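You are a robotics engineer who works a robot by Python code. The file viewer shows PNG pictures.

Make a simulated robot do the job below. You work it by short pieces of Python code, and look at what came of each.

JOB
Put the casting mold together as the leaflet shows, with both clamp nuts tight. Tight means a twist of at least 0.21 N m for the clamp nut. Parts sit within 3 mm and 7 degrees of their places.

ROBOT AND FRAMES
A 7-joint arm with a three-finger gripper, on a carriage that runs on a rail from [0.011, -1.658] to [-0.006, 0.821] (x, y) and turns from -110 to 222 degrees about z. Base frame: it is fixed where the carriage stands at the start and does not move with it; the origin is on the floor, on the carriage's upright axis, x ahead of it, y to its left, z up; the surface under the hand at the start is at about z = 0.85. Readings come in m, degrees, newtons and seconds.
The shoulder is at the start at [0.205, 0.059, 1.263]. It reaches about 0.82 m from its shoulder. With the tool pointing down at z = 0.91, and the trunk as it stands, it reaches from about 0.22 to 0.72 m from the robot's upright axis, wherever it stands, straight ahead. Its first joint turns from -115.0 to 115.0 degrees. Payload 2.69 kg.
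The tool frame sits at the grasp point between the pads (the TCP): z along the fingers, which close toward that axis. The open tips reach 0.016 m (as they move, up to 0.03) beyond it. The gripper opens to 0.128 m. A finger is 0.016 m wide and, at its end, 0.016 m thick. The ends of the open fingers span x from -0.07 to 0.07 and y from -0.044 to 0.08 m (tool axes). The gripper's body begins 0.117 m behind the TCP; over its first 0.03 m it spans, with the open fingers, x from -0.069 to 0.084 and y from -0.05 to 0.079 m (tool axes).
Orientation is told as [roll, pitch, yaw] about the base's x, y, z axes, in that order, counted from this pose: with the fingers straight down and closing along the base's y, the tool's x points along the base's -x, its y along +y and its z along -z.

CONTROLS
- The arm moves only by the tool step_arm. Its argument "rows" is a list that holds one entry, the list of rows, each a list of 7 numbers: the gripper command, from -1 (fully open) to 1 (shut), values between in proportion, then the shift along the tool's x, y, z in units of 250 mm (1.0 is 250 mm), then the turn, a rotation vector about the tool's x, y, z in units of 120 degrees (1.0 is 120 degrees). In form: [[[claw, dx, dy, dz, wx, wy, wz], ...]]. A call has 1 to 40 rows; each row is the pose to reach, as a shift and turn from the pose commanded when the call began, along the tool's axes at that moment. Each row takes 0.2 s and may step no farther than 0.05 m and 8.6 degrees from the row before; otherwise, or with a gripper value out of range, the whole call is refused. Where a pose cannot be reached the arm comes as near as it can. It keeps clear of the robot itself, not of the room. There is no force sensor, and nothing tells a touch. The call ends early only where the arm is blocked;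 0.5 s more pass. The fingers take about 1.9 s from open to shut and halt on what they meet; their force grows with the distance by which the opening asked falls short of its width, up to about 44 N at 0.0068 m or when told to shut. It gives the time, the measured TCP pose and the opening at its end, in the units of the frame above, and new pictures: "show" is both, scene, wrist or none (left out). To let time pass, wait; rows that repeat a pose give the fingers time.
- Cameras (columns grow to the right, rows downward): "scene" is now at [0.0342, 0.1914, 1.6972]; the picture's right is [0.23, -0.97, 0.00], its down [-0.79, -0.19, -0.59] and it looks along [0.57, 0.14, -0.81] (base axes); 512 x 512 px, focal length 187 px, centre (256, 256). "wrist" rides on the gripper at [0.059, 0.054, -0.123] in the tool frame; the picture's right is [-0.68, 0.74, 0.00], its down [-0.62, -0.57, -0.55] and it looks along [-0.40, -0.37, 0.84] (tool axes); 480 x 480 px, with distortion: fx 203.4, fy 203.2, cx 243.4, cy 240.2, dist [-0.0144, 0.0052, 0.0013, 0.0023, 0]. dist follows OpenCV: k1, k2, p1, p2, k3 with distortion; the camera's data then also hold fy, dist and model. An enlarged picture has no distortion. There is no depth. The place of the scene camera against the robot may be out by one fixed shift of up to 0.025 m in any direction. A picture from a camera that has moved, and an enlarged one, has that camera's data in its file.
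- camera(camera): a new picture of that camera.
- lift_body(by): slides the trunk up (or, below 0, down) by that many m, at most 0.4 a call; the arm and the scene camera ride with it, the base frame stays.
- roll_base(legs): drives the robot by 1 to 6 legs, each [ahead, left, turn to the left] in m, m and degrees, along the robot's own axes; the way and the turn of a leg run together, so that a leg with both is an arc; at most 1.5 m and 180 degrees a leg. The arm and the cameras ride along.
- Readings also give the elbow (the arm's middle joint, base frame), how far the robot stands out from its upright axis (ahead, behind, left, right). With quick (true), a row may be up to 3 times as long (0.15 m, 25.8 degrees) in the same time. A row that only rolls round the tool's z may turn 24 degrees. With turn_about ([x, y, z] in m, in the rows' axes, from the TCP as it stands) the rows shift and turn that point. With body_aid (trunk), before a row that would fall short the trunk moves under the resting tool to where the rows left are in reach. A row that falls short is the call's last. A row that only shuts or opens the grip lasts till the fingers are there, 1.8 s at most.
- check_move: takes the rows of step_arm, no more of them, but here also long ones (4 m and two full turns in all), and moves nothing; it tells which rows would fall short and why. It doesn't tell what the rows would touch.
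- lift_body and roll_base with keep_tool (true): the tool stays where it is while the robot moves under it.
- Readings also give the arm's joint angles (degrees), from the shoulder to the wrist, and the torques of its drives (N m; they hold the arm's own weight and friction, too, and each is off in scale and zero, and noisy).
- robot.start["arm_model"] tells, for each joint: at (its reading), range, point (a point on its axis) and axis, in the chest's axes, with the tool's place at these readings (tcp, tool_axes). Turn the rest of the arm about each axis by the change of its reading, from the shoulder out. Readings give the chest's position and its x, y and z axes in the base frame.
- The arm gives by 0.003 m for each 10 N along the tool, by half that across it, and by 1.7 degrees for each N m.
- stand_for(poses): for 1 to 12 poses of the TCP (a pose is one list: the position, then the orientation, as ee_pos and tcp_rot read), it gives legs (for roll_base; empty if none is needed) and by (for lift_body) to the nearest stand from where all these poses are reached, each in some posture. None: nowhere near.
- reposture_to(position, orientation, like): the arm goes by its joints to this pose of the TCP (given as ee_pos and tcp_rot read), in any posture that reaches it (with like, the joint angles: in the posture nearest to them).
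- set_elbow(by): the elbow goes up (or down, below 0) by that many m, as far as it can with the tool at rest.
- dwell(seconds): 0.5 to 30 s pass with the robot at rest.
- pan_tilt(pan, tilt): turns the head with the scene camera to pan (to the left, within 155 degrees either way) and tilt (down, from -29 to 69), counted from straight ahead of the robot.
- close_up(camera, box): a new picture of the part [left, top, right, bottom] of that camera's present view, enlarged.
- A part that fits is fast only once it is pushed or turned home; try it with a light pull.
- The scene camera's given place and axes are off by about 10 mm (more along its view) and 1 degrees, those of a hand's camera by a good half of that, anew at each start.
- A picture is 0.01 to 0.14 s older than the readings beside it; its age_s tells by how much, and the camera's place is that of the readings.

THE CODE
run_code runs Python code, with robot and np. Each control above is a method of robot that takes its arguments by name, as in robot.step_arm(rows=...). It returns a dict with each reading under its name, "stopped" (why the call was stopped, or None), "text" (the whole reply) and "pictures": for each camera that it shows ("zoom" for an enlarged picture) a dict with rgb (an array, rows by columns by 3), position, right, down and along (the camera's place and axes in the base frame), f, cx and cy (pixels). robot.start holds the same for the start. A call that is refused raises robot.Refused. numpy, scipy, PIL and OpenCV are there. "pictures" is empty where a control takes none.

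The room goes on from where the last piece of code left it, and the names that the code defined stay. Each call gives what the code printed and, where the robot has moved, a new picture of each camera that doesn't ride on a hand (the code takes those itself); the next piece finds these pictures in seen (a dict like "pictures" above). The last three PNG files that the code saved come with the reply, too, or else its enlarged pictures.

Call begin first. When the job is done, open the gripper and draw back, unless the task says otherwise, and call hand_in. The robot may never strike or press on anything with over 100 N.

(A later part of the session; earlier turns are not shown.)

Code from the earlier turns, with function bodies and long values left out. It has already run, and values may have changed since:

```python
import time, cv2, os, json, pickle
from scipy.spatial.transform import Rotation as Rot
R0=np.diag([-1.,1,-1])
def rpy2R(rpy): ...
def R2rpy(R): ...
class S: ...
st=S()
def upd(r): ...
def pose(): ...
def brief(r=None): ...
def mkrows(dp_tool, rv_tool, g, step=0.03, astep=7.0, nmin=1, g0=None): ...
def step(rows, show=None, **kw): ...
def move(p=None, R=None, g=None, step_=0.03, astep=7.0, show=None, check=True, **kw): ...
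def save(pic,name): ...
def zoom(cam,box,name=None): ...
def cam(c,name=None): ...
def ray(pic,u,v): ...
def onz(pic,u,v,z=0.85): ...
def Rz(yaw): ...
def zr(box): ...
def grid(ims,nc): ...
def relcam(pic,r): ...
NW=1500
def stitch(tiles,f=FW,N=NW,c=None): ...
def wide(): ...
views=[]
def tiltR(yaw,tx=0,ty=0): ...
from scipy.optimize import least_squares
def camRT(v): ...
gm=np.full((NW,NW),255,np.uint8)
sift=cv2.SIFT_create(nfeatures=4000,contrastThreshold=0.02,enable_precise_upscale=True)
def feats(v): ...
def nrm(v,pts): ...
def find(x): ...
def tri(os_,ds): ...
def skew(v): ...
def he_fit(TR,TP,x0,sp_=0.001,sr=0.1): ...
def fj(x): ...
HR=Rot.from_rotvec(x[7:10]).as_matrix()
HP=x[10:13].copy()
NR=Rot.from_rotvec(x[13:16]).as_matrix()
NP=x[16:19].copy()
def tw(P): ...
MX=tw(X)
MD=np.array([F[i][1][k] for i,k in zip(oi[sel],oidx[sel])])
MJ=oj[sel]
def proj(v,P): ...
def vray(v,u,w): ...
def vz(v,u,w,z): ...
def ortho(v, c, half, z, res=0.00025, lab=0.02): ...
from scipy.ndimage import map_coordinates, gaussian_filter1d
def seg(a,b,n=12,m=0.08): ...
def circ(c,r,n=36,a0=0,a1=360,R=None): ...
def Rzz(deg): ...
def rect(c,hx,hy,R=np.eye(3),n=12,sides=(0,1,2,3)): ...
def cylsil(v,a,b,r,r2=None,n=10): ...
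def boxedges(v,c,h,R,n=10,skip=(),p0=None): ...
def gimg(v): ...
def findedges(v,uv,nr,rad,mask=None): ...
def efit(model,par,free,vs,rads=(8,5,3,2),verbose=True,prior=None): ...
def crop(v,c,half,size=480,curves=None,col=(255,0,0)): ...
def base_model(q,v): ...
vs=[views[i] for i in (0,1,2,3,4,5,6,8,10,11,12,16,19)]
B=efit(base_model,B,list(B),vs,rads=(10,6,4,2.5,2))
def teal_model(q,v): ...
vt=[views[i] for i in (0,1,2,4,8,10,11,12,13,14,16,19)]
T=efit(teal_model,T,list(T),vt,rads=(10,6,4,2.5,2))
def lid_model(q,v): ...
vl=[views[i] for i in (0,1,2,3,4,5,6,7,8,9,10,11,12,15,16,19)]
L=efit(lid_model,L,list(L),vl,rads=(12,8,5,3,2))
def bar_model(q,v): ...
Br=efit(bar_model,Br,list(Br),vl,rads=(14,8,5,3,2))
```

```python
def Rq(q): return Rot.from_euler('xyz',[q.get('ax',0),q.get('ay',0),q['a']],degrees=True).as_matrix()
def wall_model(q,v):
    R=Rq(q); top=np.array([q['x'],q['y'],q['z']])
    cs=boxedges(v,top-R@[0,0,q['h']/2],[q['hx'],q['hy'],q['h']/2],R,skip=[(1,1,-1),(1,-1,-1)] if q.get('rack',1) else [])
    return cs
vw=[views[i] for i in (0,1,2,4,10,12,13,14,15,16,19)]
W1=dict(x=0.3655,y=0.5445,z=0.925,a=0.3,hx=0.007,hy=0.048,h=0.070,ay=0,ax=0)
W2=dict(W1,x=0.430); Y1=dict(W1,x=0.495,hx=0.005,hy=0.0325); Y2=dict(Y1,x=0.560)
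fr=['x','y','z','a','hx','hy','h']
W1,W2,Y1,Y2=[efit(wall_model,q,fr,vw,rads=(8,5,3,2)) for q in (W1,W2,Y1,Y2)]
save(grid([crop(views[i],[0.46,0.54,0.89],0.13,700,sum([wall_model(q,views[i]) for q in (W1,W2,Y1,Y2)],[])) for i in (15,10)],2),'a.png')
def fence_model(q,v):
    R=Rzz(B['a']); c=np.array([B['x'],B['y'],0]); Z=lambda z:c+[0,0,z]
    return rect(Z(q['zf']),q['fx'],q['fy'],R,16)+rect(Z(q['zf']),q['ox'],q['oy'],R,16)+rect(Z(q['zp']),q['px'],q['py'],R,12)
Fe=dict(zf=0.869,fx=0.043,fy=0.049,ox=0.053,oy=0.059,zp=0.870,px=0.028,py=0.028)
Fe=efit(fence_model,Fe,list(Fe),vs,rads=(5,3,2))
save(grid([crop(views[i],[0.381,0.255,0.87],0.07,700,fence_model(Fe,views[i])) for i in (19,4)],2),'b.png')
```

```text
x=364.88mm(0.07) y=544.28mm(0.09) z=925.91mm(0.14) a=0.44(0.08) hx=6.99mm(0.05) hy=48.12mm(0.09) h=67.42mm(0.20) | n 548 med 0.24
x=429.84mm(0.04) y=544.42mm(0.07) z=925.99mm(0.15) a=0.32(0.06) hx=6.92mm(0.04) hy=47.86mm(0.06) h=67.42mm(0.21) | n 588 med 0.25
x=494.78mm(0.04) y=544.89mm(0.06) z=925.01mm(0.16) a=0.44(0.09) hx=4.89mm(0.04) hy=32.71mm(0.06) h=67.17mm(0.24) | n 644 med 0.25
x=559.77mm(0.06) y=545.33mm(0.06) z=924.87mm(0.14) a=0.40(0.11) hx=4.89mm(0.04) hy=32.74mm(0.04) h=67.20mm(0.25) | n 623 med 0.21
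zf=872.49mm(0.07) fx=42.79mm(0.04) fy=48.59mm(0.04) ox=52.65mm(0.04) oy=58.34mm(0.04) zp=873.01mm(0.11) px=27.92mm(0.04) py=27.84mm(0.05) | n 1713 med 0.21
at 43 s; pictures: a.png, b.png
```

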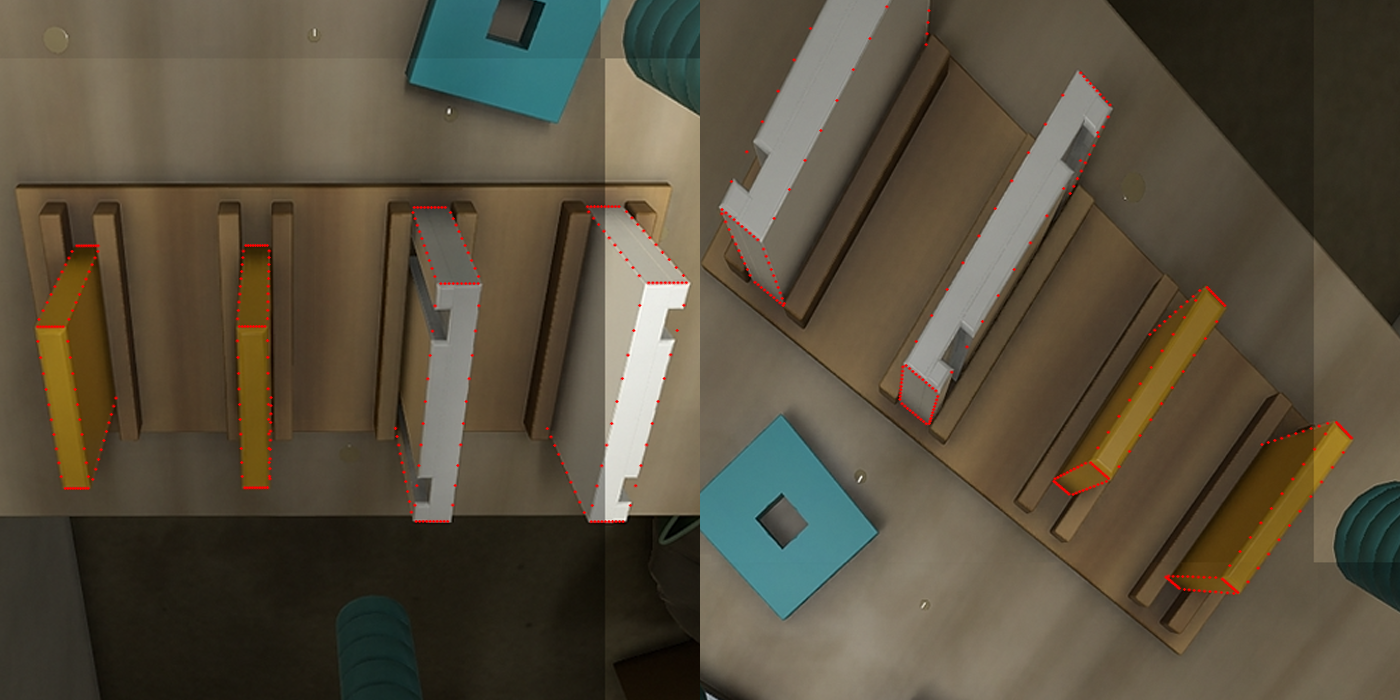

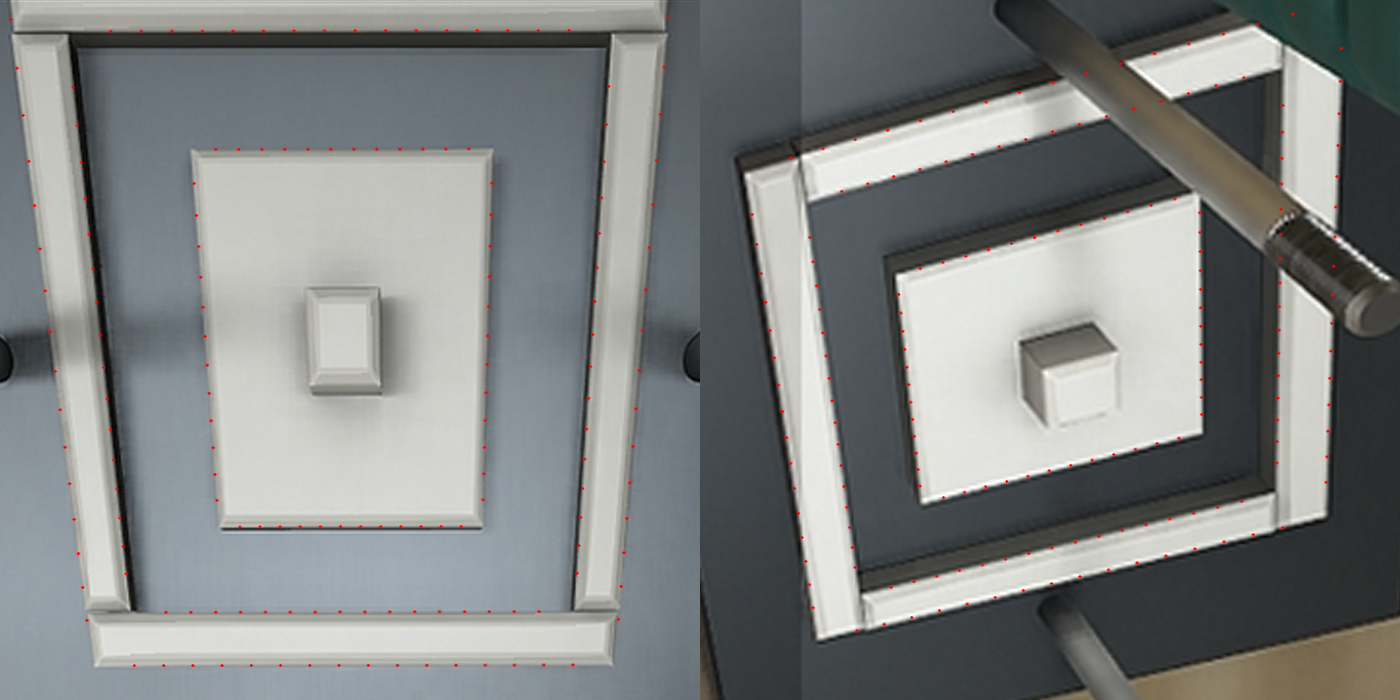

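```python
def gcmd(gap): return float(np.clip(1-2*gap/0.128,-1,1))
def grip(g,wait=2):
    r=step([[float(g),0,0,0,0,0,0]]*(1+wait)); return r['finger_gap']
move([0.50,0.10,1.15],Rz(43))
fv={}; ims=[]
for gap in (0.07,0.04,0.02,0.0):
    print(gap,grip(gcmd(gap)),st.r['t'])
    fv[gap]=wide()
    sc=cam('scene'); sc['R'],sc['p']=camRT(sc); uv=proj(sc,pose()[0]+[0,0,0.04])
    ims.append(zoom('scene',[uv[0]-42,uv[1]-42,uv[0]+42,uv[1]+42])['rgb'])
save(grid([cv2.resize(fv[k]['rgb'],(700,700),interpolation=cv2.INTER_AREA) for k in fv],2),'a.png')
save(grid(ims,2),'b.png')
```

```text
0.07 0.0702 46.1
0.04 0.0401 47.5
0.02 0.0201 48.7
0.0 0.0025 49.9
at 50 s; pictures: scene, a.png, b.png
```

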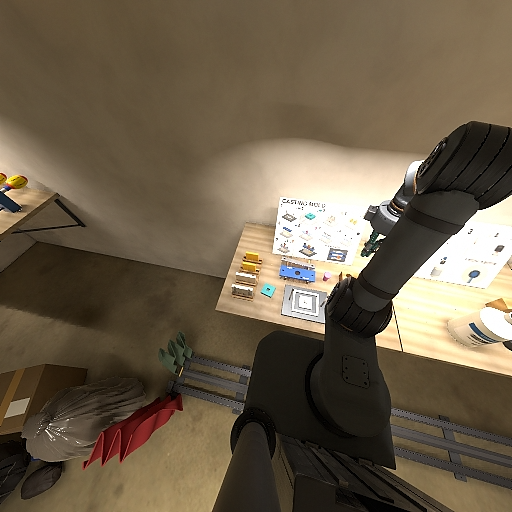

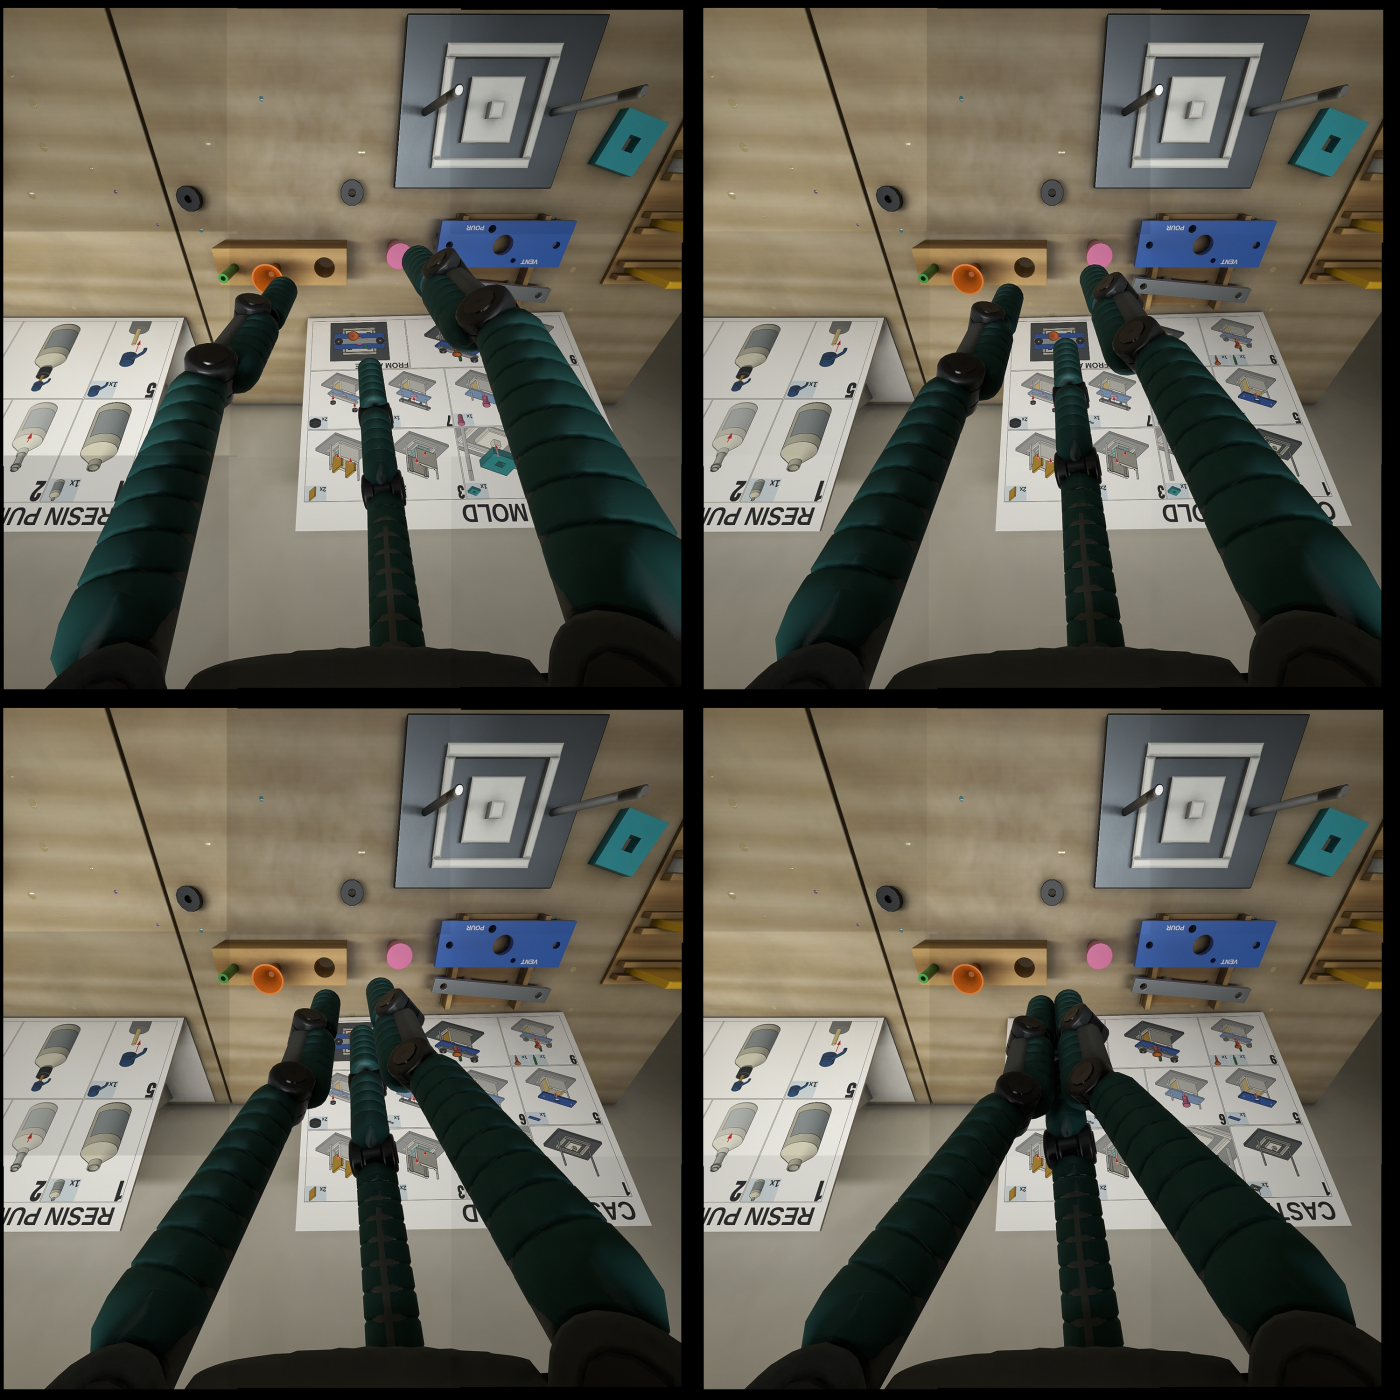

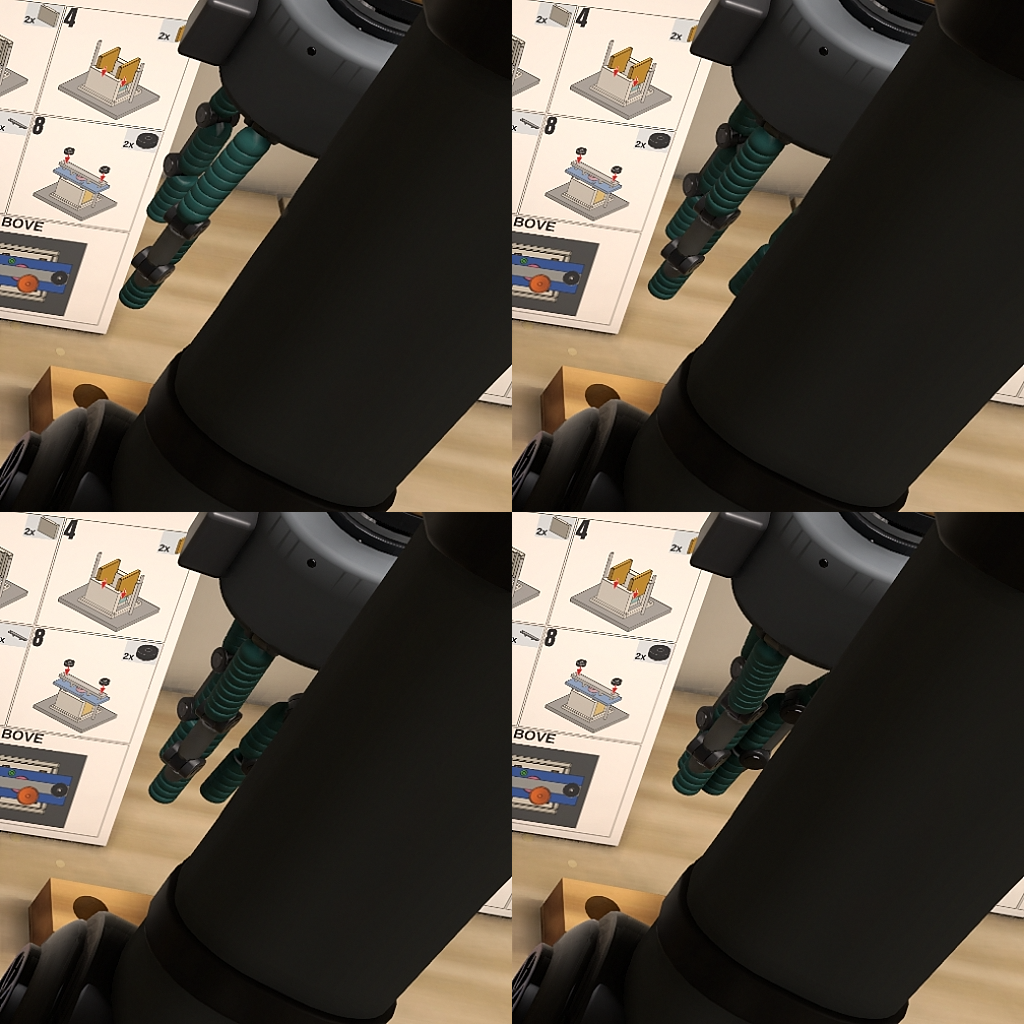

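```python
def toolview(v):
    w=dict(v); w['R']=HR; w['p']=HP; w['mask']=None; return w
def fpos(gap,q={}):
    Rr=gap/2+0.008+q.get('dr',0); c=np.array([q.get('x',0),q.get('y',0),0])
    return [c+Rr*np.array([np.cos(a),np.sin(a),0]) for a in np.radians(np.array([90,210,330])+q.get('a',0))]
def fing_model(q,v):
    cs=[]
    for c in fpos(v['gap'],q):
        cs+=cylsil(v,c+[0,0,q['z']-0.014],c+[0,0,q['z']-0.002],q['r'],n=8)
        d=c-v['p']; a=np.degrees(np.arctan2(d[1],d[0]))
        cs.append(circ(c+[0,0,q['z']],q['r']-0.001,12,a-55,a+55))
    return cs
ims=[]; FT={}
for gap,v,z0 in [(0.128,views[0],0.016),(0.07,fv[0.07],0.028),(0.04,fv[0.04],0.03),(0.02,fv[0.02],0.03)]:
    tv=toolview(v); tv['gap']=gap
    q=efit(fing_model,dict(x=0,y=0,a=0,dr=0,z=z0,r=0.008),['x','y','dr','z','r'],[tv],rads=(10,6,4,3)); FT[gap]=q
    ims.append(crop(tv,[0,0,0.015],gap/2+0.025,700,fing_model(q,tv)))
save(grid(ims,2),'a.png')
```

```text
x=25.99mm(5.79) y=22.09mm(4.81) dr=-33.68mm(7.39) z=-50.58mm(14.60) r=4.18mm(0.81) | n 61 med 0.32
x=-28.91mm(16.62) y=-23.39mm(13.77) dr=21.36mm(12.60) z=112.90mm(46.89) r=11.74mm(2.30) | n 68 med 0.43
x=41.48mm(1.96) y=34.96mm(1.63) dr=-20.73mm(0.99) z=-86.03mm(5.55) r=2.01mm(0.27) | n 56 med 0.44
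x=36.25mm(4.48) y=30.53mm(3.74) dr=-11.64mm(1.46) z=-71.03mm(12.72) r=2.68mm(0.61) | n 65 med 0.71
at 50 s; pictures: a.png
```

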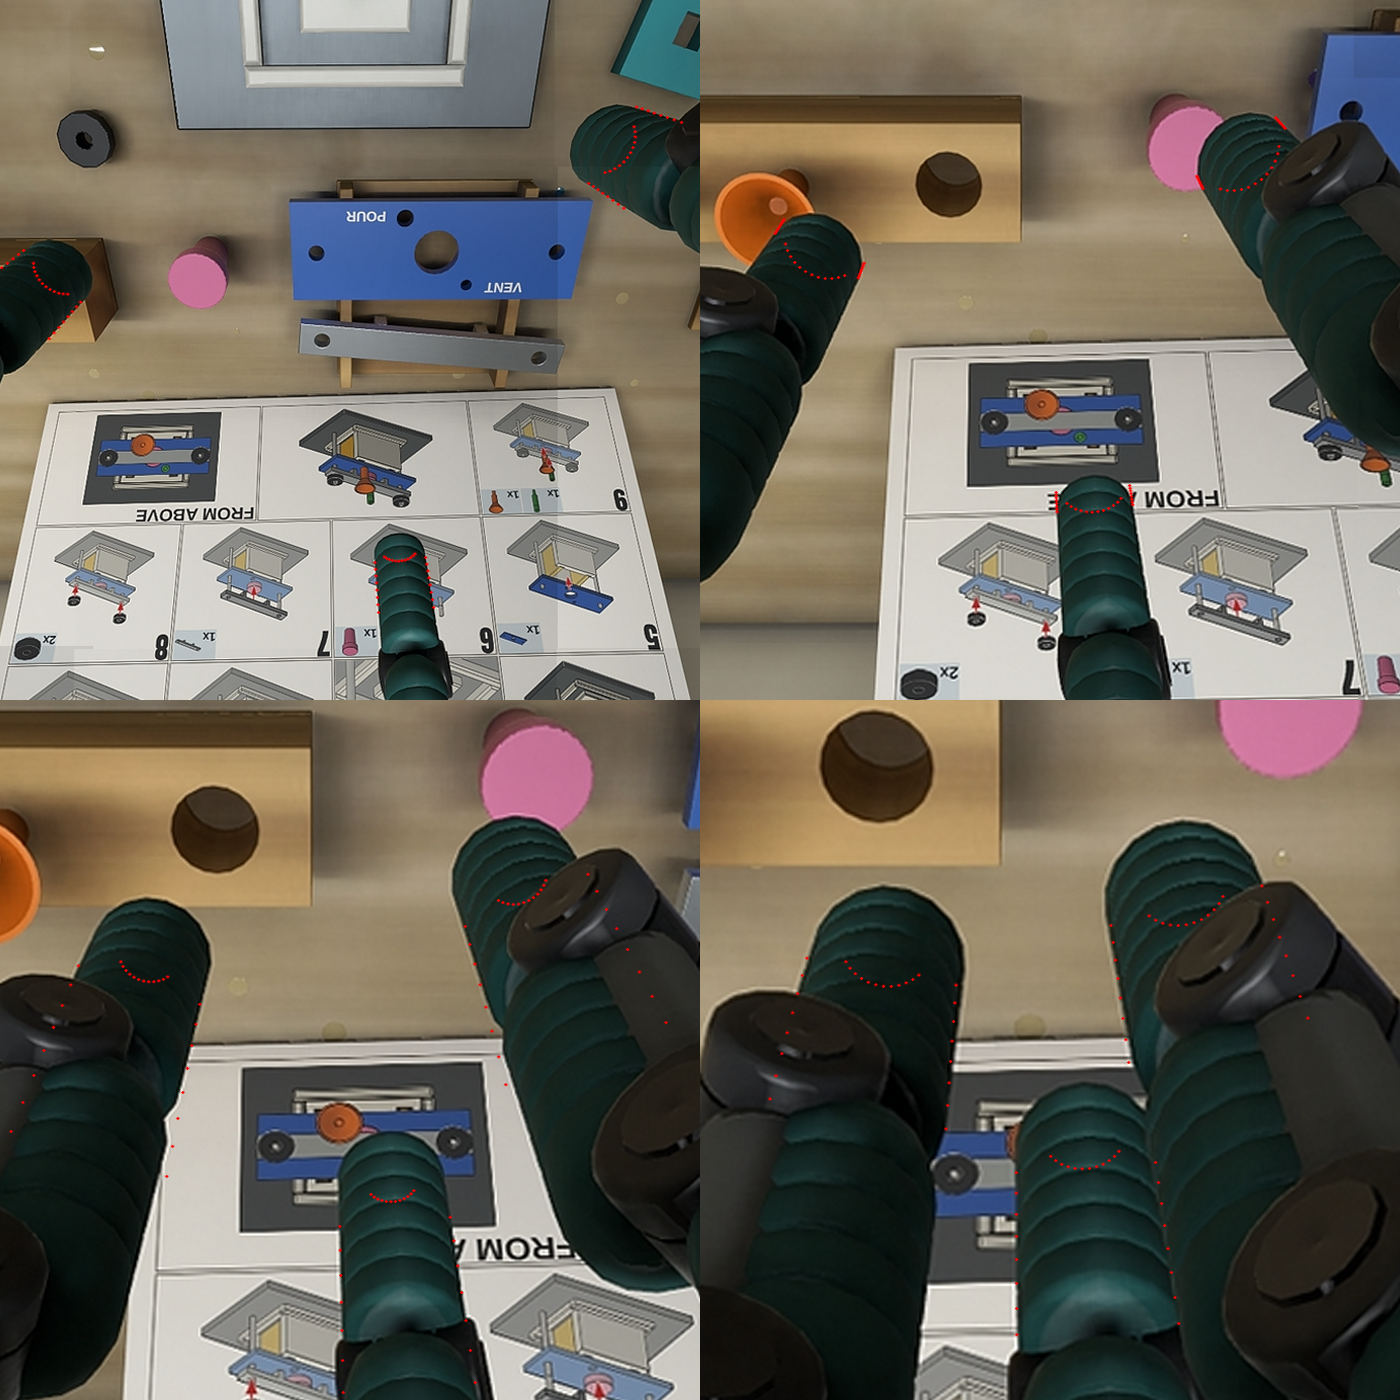

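```python
def fing_model(q,v):
    cs=[]
    for c in fpos(v['gap'],q):
        cs+=cylsil(v,c+[0,0,q['z']-0.014],c+[0,0,q['z']-0.003],0.008,n=8)
        d=v['p']-c; a=np.degrees(np.arctan2(d[1],d[0]))
        cs.append(circ(c+[0,0,q['z']],0.007,12,a-55,a+55))
    return cs
ims=[]; FT={}
for gap,v,z0 in [(0.128,views[0],0.016),(0.07,fv[0.07],0.026),(0.04,fv[0.04],0.029),(0.02,fv[0.02],0.03)]:
    tv=toolview(v); tv['gap']=gap
    q=efit(fing_model,dict(x=0,y=0,a=0,dr=0,z=z0),['z'],[tv],rads=(10,6,4,3))
    q=efit(fing_model,q,['x','y','z','a'],[tv],rads=(4,3)); FT[gap]=q
    ims.append(crop(tv,[0,0,0.015],gap/2+0.025,500,fing_model(q,tv)))
save(grid(ims,2),'a.png')
```

```text
z=14.21mm(0.18) | n 78 med 0.86
x=-0.53mm(0.06) y=0.03mm(0.07) z=15.20mm(0.19) a=-0.03(0.05) | n 88 med 0.44
z=27.14mm(0.22) | n 82 med 0.78
x=-0.58mm(0.09) y=0.06mm(0.08) z=28.26mm(0.32) a=-0.03(0.10) | n 88 med 0.44
z=28.28mm(0.22) | n 82 med 0.96
x=-0.46mm(0.14) y=0.14mm(0.14) z=29.05mm(0.48) a=-0.00(0.15) | n 85 med 0.45
z=27.28mm(0.23) | n 82 med 1.32
x=-0.74mm(0.19) y=-0.05mm(0.18) z=28.83mm(0.62) a=-0.08(0.20) | n 85 med 0.3
at 50 s; pictures: a.png
```

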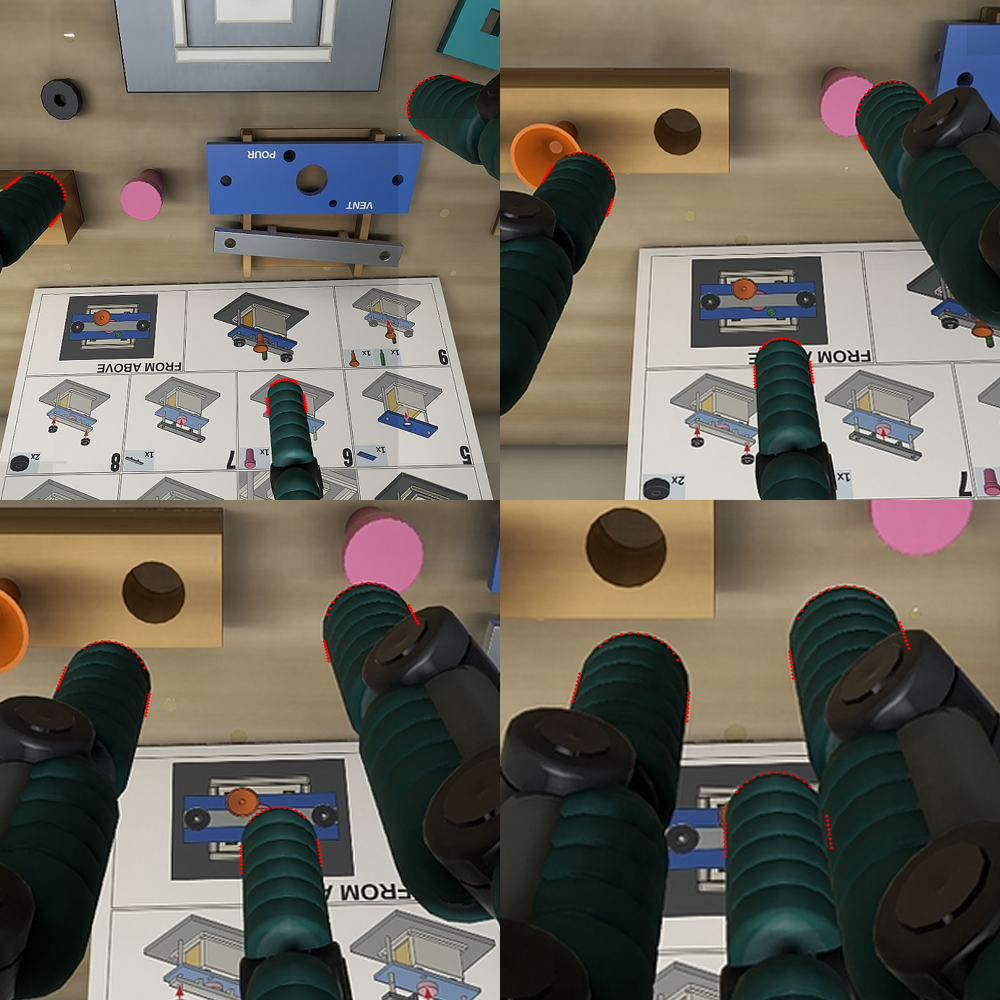

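```python
HP=HP+np.array([0.0005,0,0]); 
def tipz(gap): return float(np.interp(gap,[0,0.02,0.04,0.07,0.1,0.128],[0.029,0.0298,0.03,0.0288,0.0240,0.016]))
def fingmask(v,gap):
    tv=dict(v); tv['R']=HR; tv['p']=HP; m=np.full(v['rgb'].shape[:2],255,np.uint8); tz=tipz(gap)
    for c in fpos(gap):
        u=c/np.linalg.norm(c)
        ch=[(c+[0,0,tz-0.004],0.0088),(c+[0,0,tz-0.022],0.0095),(c+u*0.005+[0,0,tz-0.030],0.0145),(c+u*0.006+[0,0,tz-0.056],0.0155),(c*0.8+u*0.011+[0,0,tz-0.07],0.0125),(u*0.034+[0,0,-0.108],0.013)]
        for (a,ra),(b,rb) in zip(ch[:-1],ch[1:]):
            for t in np.linspace(0,1,10):
                P=a*(1-t)+b*t; r=ra*(1-t)+rb*t; d=P-HP; d/=np.linalg.norm(d); e1=np.cross(d,[0,0,1]); e1/=np.linalg.norm(e1); e2=np.cross(d,e1)
                th=np.linspace(0,2*np.pi,16)[:,None]; Q=P+r*(np.cos(th)*e1+np.sin(th)*e2)
                if ((Q-HP)@HR[:,2]).min()>0.005: cv2.fillConvexPoly(m,np.clip(proj(tv,Q),-8000,8000).astype(np.int32),0)
    return m
seam=np.full((NW,NW),255,np.uint8); seam[:28]=0; seam[1350:]=0; seam[:,:15]=0; seam[:,1455:]=0
seam[:,484:496]=0; seam[:,962:974]=0; seam[490:506]=0; seam[972:984]=0
def sync():
    p,R=pose(); st.cp=p; st.cR=R
def prior_pose(v):
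    Rc,pc=camRT(v); R1=Rc@NR.T; p1=pc-R1@NP; R2=rpy2R(v['rot']); p2=v['ee']
    R=Rot.from_matrix([R1,R2]).mean().as_matrix(); p=(p1+p2)/2
    v['R']=R@HR; v['p']=p+R@HP; v['tp0']=p; v['tR0']=R
def toolpose(v):
    R=v['R']@HR.T; return v['p']-R@HP,R
def static_curves(v):
    return base_model(B,v)+(fence_model(Fe,v) if st.fence else [])+sum([m(q,v) for m,q in st.extra],[])
st.fence=True; st.extra=[]
def siftmatch(v):
    g=cv2.cvtColor(v['rgb'],cv2.COLOR_RGB2GRAY)
    k,d=sift.detectAndCompute(g,v['mask'])
    if d is None or len(k)<5: return np.zeros((0,3)),np.zeros((0,2))
    pts=np.array([x.pt for x in k])+0.5; d=np.sqrt(d/(d.sum(1,keepdims=True)+1e-9)).astype(np.float32)
    stat=(MX[MJ,0]>0.632)&(MX[MJ,2]>0.845)
    J=MJ[stat]; uv=proj(v,MX[J]); D=2-2*d@MD[stat].T
    D[(np.abs(pts[:,None,0]-uv[None,:,0])>7)|(np.abs(pts[:,None,1]-uv[None,:,1])>7)]=9
    b=D.argmin(1); ok=D[np.arange(len(D)),b]<0.12
    return MX[J[b[ok]]],pts[ok]
def locate(v,use_sift=True,rads=(6,3.5,2.5),verbose=True):
    prior_pose(v); R_,p_=v['R'].copy(),v['p'].copy()
    X3,U2=siftmatch(v) if use_sift else (np.zeros((0,3)),np.zeros((0,2)))
    def setp(x): v['R']=Rot.from_rotvec(np.radians(x[3:])*0.1).as_matrix()@R_; v['p']=p_+x[:3]*1e-3
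    x=np.zeros(6)
    for rad in rads:
        setp(x); cs=static_curves(v); uv=[proj(v,c) for c in cs]
        tg=np.vstack([np.gradient(u,axis=0) for u in uv]); uv=np.vstack(uv); P=np.vstack(cs)
        fin=np.isfinite(uv).all(1)&np.isfinite(tg).all(1)&(np.nan_to_num(P-v['p'])@v['R'][:,2]>0.02)
        P,uv,tg=P[fin],uv[fin],tg[fin]; tg/=np.linalg.norm(tg,axis=1)[:,None]+1e-12; nr=np.c_[-tg[:,1],tg[:,0]]
        s_,ok=findedges(v,np.clip(uv,-100,5000),nr,rad,v['mask']); tgt=(uv+s_[:,None]*nr)[ok]; P=P[ok]; nr=nr[ok]
        def f(x):
            setp(x); r=np.r_[((proj(v,P)-tgt)*nr).sum(1),(proj(v,X3)-U2).ravel()]; c=max(0.5,rad/5)
            r=np.sign(r)*c*np.sqrt(np.log1p((r/c)**2))
            return np.r_[r/1.0,x[:3]/0.6,x[3:]/0.7]
        s=least_squares(f,x); x=s.x
    setp(x); p,R=toolpose(v); v['tp']=p; v['tR']=R
    if verbose: print('loc: tool',(p*1e3).round(2),R2rpy(R).round(2),'| vs read',((p-v['tp0'])*1e3).round(2),'vs cmd',((p-st.cp)*1e3).round(2),np.degrees(Rot.from_matrix(R@st.cR.T).as_rotvec()).round(2),'| edges',len(P),'sift',len(X3),'med',np.median(np.abs(s.fun[:-6])).round(2) if len(s.fun)>6 else None)
    return v
def look(adopt=True,**kw):
    v=wide(); v['gap']=st.r['finger_gap']; v['mask']=fingmask(v,v['gap'])&seam
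    locate(v,**kw)
    if adopt: st.cp=v['tp'].copy(); st.cR=v['tR'].copy()
    st.v=v; return v
def go(p=None,R=None,g=None,step_=0.025,astep=7.0,check=True,hold=0,**kw):
    p=st.cp if p is None else np.array(p,float); R=st.cR if R is None else R; g=st.g if g is None else g
    dp=st.cR.T@(p-st.cp); rv=Rot.from_matrix(st.cR.T@R).as_rotvec()
    rows=mkrows(dp,rv,g,step_,astep)
    if len(rows)+hold>40:
        k=int(np.ceil((len(rows)+hold)/38))
        go(st.cp+(p-st.cp)/k,st.cR@Rot.from_rotvec(rv/k).as_matrix(),g,step_,astep,check,**kw)
        return go(p,R,g,step_,astep,check,hold,**kw)
    rows+=[rows[-1]]*hold
    if check:
        c=robot.check_move(rows=[rows])
        if 'every row is in reach' not in c['text']:
            print(c['text'].split('head pan')[-1]); raise RuntimeError('not in reach')
    r=step(rows,**kw); st.cp=p.copy(); st.cR=R.copy()
    err=np.array(r['ee_pos'])-p
    if r['stopped']:
        brief(); sync(); raise RuntimeError('stopped')
    if np.linalg.norm(err)>0.004: print('  note: reading is off the command by',(err*1e3).round(1))
    return r
def small(v,n=750): return cv2.resize(v['rgb'],(n,n),interpolation=cv2.INTER_AREA)
sync()
grip(gcmd(0.085))
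go([0.42,0.40,1.05],Rz(76)); brief()
v=look()
im=v['rgb'].copy(); im[v['mask']==0]=im[v['mask']==0]//2+np.array([60,0,0],np.uint8)
save(cv2.resize(im,(900,900),interpolation=cv2.INTER_AREA),'a.png')
```

```text
t 55.1 pos [0.4226, 0.4014, 1.0496] rot [0.2, 0.3, 75.5] gap 0.0847 stopped None
   q [-32.5, 8.5, 22.1, 137.9, -6.4, 23.5, -57.3] tq [-0.06, -0.31, -9.74, -2.83, 0.15, 0.16, -0.12] elbow [0.3192, 0.3587, 1.5359]
loc: tool [ 422.57  402.64 1048.92] [ 0.18  0.32 75.45] | vs read [ 0.16  0.95 -0.2 ] vs cmd [ 2.57  2.64 -1.08] [-0.27  0.26 -0.55] | edges 236 sift 80 med 0.26
at 55 s; pictures: scene, a.png
```

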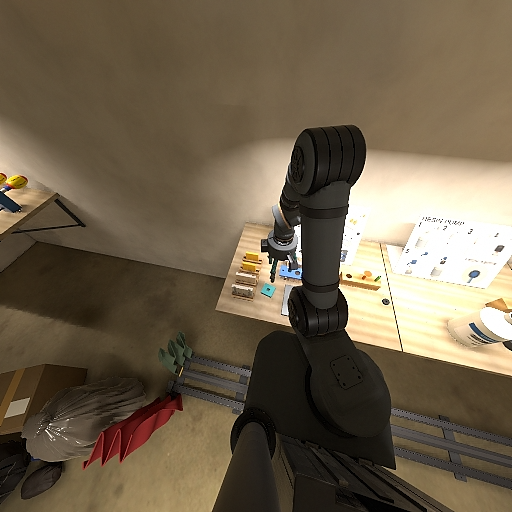

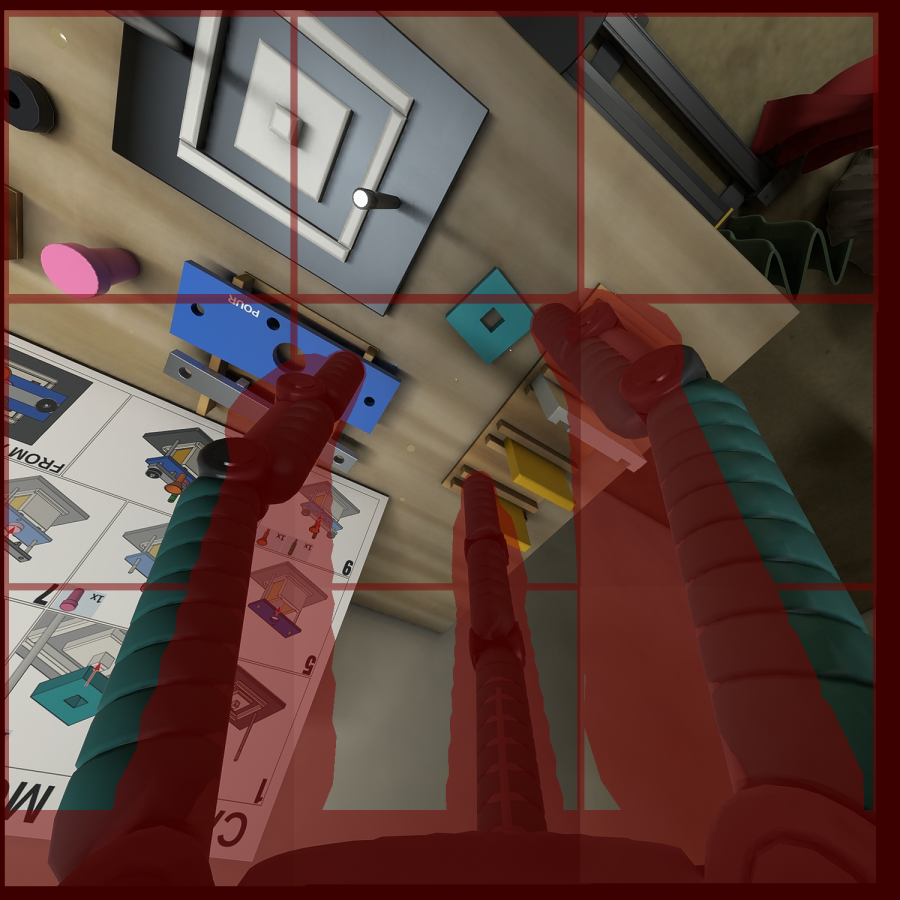

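```python
def fingmask(v,gap):
    tv=dict(v); tv['R']=HR; tv['p']=HP; m=np.full(v['rgb'].shape[:2],255,np.uint8); tz=tipz(gap)
    for c in fpos(gap):
        u=c/np.linalg.norm(c)
        ch=[(c+[0,0,tz-0.004],0.0088),(c+[0,0,tz-0.022],0.0090),(c+u*0.005+[0,0,tz-0.031],0.0125),(c+u*0.002+[0,0,tz-0.045],0.0125),(c+u*0.012+[0,0,tz-0.060],0.014),(u*0.052+[0,0,-0.105],0.014)]
        for (a,ra),(b,rb) in zip(ch[:-1],ch[1:]):
            for t in np.linspace(0,1,10):
                P=a*(1-t)+b*t; r=ra*(1-t)+rb*t; d=P-HP; d/=np.linalg.norm(d); e1=np.cross(d,[0,0,1]); e1/=np.linalg.norm(e1); e2=np.cross(d,e1)
                th=np.linspace(0,2*np.pi,16)[:,None]; Q=P+r*(np.cos(th)*e1+np.sin(th)*e2)
                if ((Q-HP)@HR[:,2]).min()>0.005: cv2.fillConvexPoly(m,np.clip(proj(tv,Q),-8000,8000).astype(np.int32),0)
    return m
def showmask(v,n=900):
    im=v['rgb'].copy(); im[v['mask']==0]=im[v['mask']==0]//2+np.array([60,0,0],np.uint8)
    return cv2.resize(im,(n,n),interpolation=cv2.INTER_AREA)
st.extra=[(lid_model,L),(bar_model,Br),(wall_model,W1),(wall_model,W2),(wall_model,Y1),(wall_model,Y2),(teal_model,T)]
Rg=Rz(T['a']+90); pg=np.array([T['x'],T['y'],0.882])-Rg[:,1]*0.0058
grip(gcmd(0.078))
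go([pg[0],pg[1],1.03],Rg); go(pg+[0,0,0.025],Rg)
v=look(); brief()
go(pg+[0,0,0.02],Rg); v=look()
save(showmask(v),'a.png')
```

```text
loc: tool [415.78 427.82 907.14] [ 0.02 -0.43 75.92] | vs read [ 0.35 -0.18  0.17] vs cmd [ 0.86 -1.68  0.14] [ 0.42 -0.09  0.12] | edges 353 sift 7 med 0.3
t 58.4 pos [0.4153, 0.4286, 0.907] rot [0.0, -0.4, 75.9] gap 0.078 stopped None
   q [-40.7, 16.5, 53.3, 133.4, -0.6, -8.0, -47.4] tq [0.19, -0.55, -12.21, 0.05, 0.12, 0.09, -0.14] elbow [0.4097, 0.42, 1.4229]
loc: tool [415.1 429.3 903.4] [-0.23 -0.02 75.96] | vs read [ 0.5  -0.11  0.32] vs cmd [ 0.18 -0.21  1.4 ] [-0.03 -0.23  0.16] | edges 354 sift 6 med 0.32
at 59 s; pictures: scene, a.png
```

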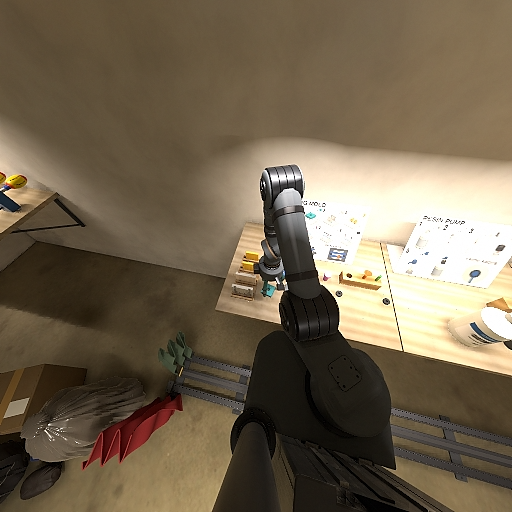

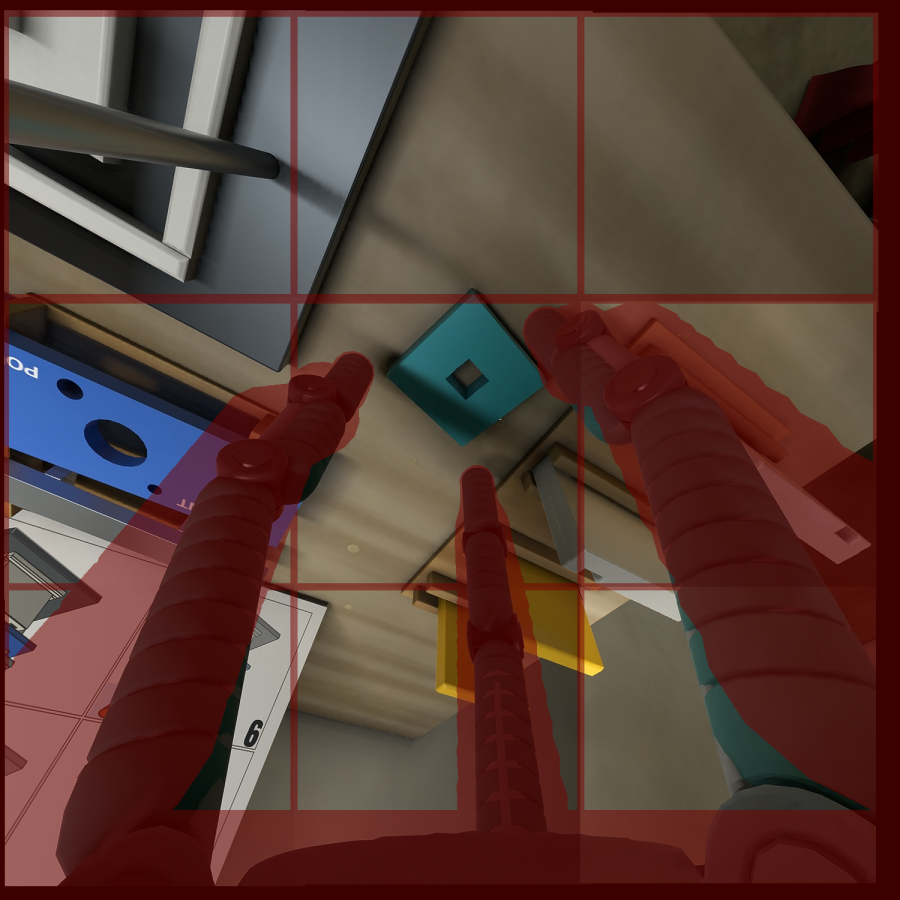

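```python
upd(robot.dwell(seconds=2)); v=look()
for d in ([0,0,0.003],[0.002,0,0],[-0.002,0,0],[0,0.002,0],[0,-0.002,0],[0,0,-0.003]):
    print(d); go(st.cp+d,hold=3); v=look()
save(small(v,400),'a.png')
```

```text
loc: tool [415.03 429.5  902.25] [-0.24 -0.04 75.93] | vs read [0.52 0.02 0.92] vs cmd [-0.07  0.2  -1.15] [ 0.02 -0.02 -0.03] | edges 351 sift 6 med 0.3
[0, 0, 0.003]
loc: tool [414.99 429.52 905.22] [-0.23 -0.01 75.93] | vs read [ 0.5  -0.73  0.15] vs cmd [-0.04  0.02 -0.03] [-0.03  0.01 -0.  ] | edges 351 sift 5 med 0.32
[0.002, 0, 0]
loc: tool [416.44 429.9  905.23] [-0.24 -0.02 75.93] | vs read [ 0.57  0.09 -0.04] vs cmd [-0.56  0.38  0.01] [ 0.01 -0.01  0.  ] | edges 356 sift 6 med 0.32
[-0.002, 0, 0]
loc: tool [415.47 429.74 905.96] [-0.3   0.06 75.91] | vs read [ 0.72 -0.79  0.57] vs cmd [ 1.04 -0.16  0.72] [-0.1  -0.03 -0.02] | edges 361 sift 5 med 0.37
[0, 0.002, 0]
loc: tool [414.69 432.03 905.65] [-0.26 -0.05 75.94] | vs read [-0.31 -0.22 -0.23] vs cmd [-0.78  0.29 -0.3 ] [0.12 0.01 0.03] | edges 365 sift 5 med 0.28
[0, -0.002, 0]
loc: tool [414.43 430.58 905.19] [-0.23 -0.03 75.93] | vs read [ 0.36 -0.42  0.16] vs cmd [-0.26  0.56 -0.47] [-0.01  0.03 -0.01] | edges 358 sift 7 med 0.29
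[0, 0, -0.003]
loc: tool [414.6  430.62 902.26] [-0.23 -0.06 75.92] | vs read [ 1.23 -0.13 -0.21] vs cmd [0.17 0.04 0.08] [ 0.02 -0.01 -0.01] | edges 352 sift 4 med 0.31
at 66 s; pictures: scene, a.png
```

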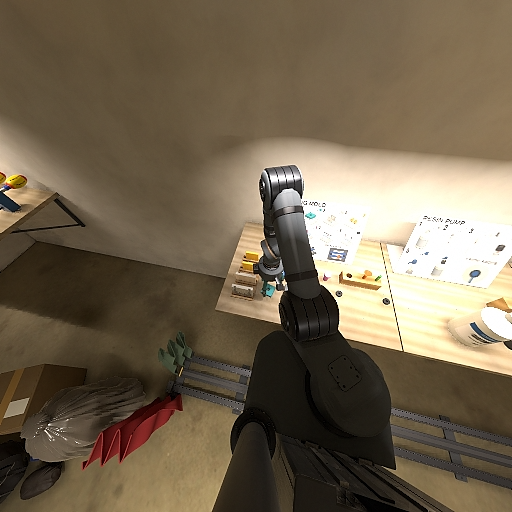

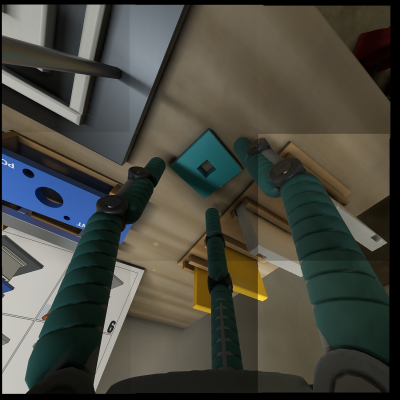

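```python
def settle(t=2.0): return upd(robot.dwell(seconds=t))
def look2(**kw):
    settle(); return look(**kw)
v=look2()
go(pg+[0,0,0.004],Rg,step_=0.01); v=look2()
go(pg,Rg,step_=0.01); v=look2()
def close_slow(gap_from,gap_to,n=6,final=1.0):
    rows=[[gcmd(g),0,0,0,0,0,0] for g in np.linspace(gap_from,gap_to,n+1)[1:]]
    step(rows+[rows[-1]]); a=st.r['finger_gap']
    if final is not None: grip(final)
    print('gap',a,'->',st.r['finger_gap']); return st.r['finger_gap']
close_slow(0.078,0.058,5)
st.extra=st.extra[:-1]
v=look2(); brief()
T2=efit(teal_model,T,['x','y','a'],[v],rads=(10,5,3,2))
save(crop(v,[T['x'],T['y'],0.86],0.06,700,teal_model(T2,v)),'a.png')
```

```text
loc: tool [414.57 430.6  902.2 ] [-0.23 -0.04 75.92] | vs read [ 1.26 -0.1  -0.27] vs cmd [-0.03 -0.02 -0.07] [-0.01  0.    0.  ] | edges 350 sift 6 med 0.3
loc: tool [415.05 429.55 885.87] [ 0.24  0.19 75.92] | vs read [-0.07 -0.18  0.62] vs cmd [ 0.13  0.05 -0.13] [-0.13  0.28  0.12] | edges 339 sift 2 med 0.31
loc: tool [415.06 429.46 882.02] [-0.23 -0.07 75.93] | vs read [ 0.07  0.2  -0.08] vs cmd [ 0.14 -0.04  0.02] [ 0.01 -0.24  0.13] | edges 336 sift 3 med 0.31
gap 0.0639 -> 0.0639
loc: tool [414.94 429.4  882.27] [-0.21 -0.08 75.93] | vs read [ 0.11  0.19 -0.02] vs cmd [-0.12 -0.06  0.25] [0.01 0.02 0.  ] | edges 231 sift 0 med 0.31
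t 78.6 pos [0.4154, 0.4289, 0.8822] rot [-0.3, 0.0, 75.9] gap 0.0639 stopped None
   q [-40.9, 15.6, 58.8, 130.8, 3.9, -11.3, -49.2] tq [0.18, -0.16, -12.54, -0.12, 0.12, 0.11, -0.21] elbow [0.4182, 0.4314, 1.3976]
x=409.85mm(0.07) y=430.84mm(0.08) a=-14.10(0.23) | n 70 med 0.3
at 79 s; pictures: scene, a.png
```

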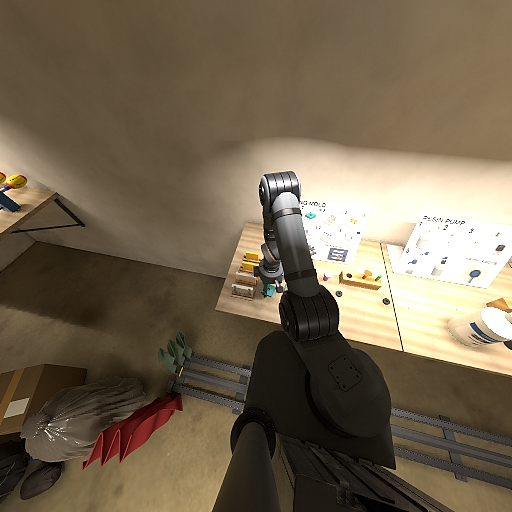

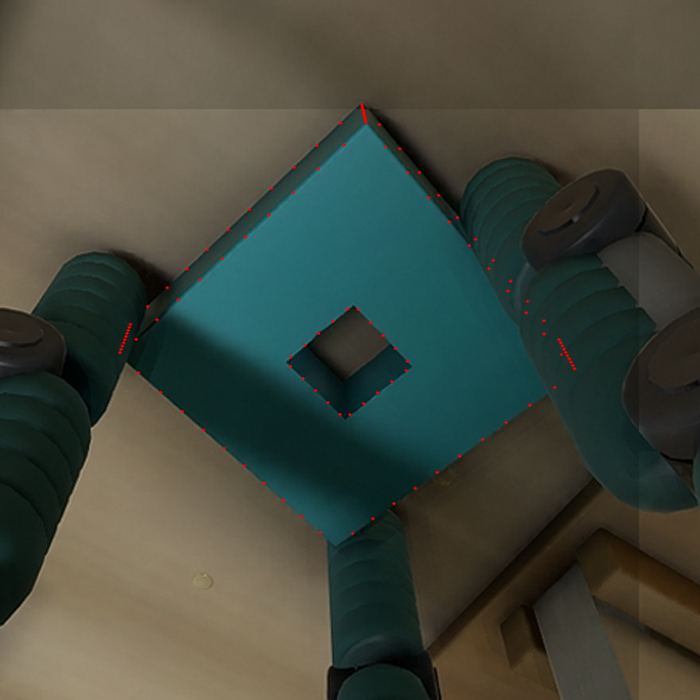

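```python
def teal_model(q,v):
    R=Rq(q); c=np.array([q['x'],q['y'],q['z']])
    return boxedges(v,c-R@[0,0,q['h']/2],[q['hx'],q['hy'],q['h']/2],R,n=16)+rect(c,q['h2'],q['h2'],R,6)
def qpose(q): return np.array([q['x'],q['y'],q['z']]),Rq(q)
def setpose(q,p,R):
    q=dict(q); q['x'],q['y'],q['z']=p; q['ax'],q['ay'],q['a']=Rot.from_matrix(R).as_euler('xyz',degrees=True); return q
def take(model,q,v):
    p,R=qpose(q); st.hp=v['tR'].T@(p-v['tp']); st.hR=v['tR'].T@R; st.hm=model; st.hq=dict(q)
    print('in hand',(st.hp*1e3).round(2),Rot.from_matrix(R0@st.hR).as_euler('xyz',degrees=True).round(2))
def held(v): return setpose(st.hq,v['tp']+v['tR']@st.hp,v['tR']@st.hR)
P6=['x','y','z','ax','ay','a']
def remeasure(v,free=P6,rads=(6,3,2),adopt=True):
    q=efit(st.hm,held(v),free,[v],rads=rads)
    if adopt: take(st.hm,q,v)
    return q
def toolfor(p,R):
    Rt=R@st.hR.T; return np.array(p,float)-Rt@st.hp,Rt
def mould(x,y,z): return np.array([B['x'],B['y'],0])+Rzz(B['a'])@np.array([x,y,z],float)
RB=Rzz(B['a'])
T2.update(h=0.014,ax=0,ay=0); take(teal_model,T2,v)
go(st.cp+[0,0,0.02],step_=0.01); v=look2(); q=remeasure(v); print(st.r['finger_gap'])
p,R=toolfor(mould(0,0,0.888),RB); print(p,R2rpy(R))
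go([st.cp[0],st.cp[1],1.045]); go([p[0],p[1],1.045],R); brief()
v=look2(); q=remeasure(v)
save(small(v,900),'a.png')
```

```text
in hand [-0.14  5.34 17.84] [ -0.08   0.21 -90.03]
loc: tool [414.49 428.08 902.72] [-0.21 -0.04 75.93] | vs read [-0.22 -0.2   0.48] vs cmd [-0.45 -1.32  0.45] [-0.04  0.01 -0.01] | edges 269 sift 4 med 0.31
x=409.22mm(0.09) y=429.39mm(0.06) z=885.52mm(0.24) ax=0.03(0.29) ay=0.42(0.36) a=-13.97(0.15) | n 106 med 0.08
in hand [ 0.03  5.49 17.19] [ -0.01   0.63 -89.9 ]
0.0639
[0.3868 0.2545 0.9052] [-0.626  -0.0102 90.2378]
t 85.1 pos [0.3856, 0.2559, 1.0444] rot [-0.4, 0.1, 89.8] gap 0.0639 stopped None
   q [-40.0, 56.6, 17.4, 147.9, -4.3, 16.3, -110.7] tq [-0.51, 0.78, -8.28, -2.88, 0.16, 0.21, -0.11] elbow [0.2932, 0.2827, 1.5404]
loc: tool [ 385.92  255.87 1045.71] [-0.51  0.31 89.8 ] | vs read [0.53 0.23 0.6 ] vs cmd [-0.9   1.36  0.71] [-0.32  0.12 -0.44] | edges 479 sift 174 med 0.21
x=380.61mm(0.08) y=255.80mm(0.07) z=1028.60mm(0.24) ax=-0.43(0.30) ay=-0.34(0.38) a=-0.11(0.17) | n 106 med 0.12
in hand [-0.01  5.47 17.06] [ -0.12   0.16 -89.91]
at 87 s; pictures: scene, a.png
```

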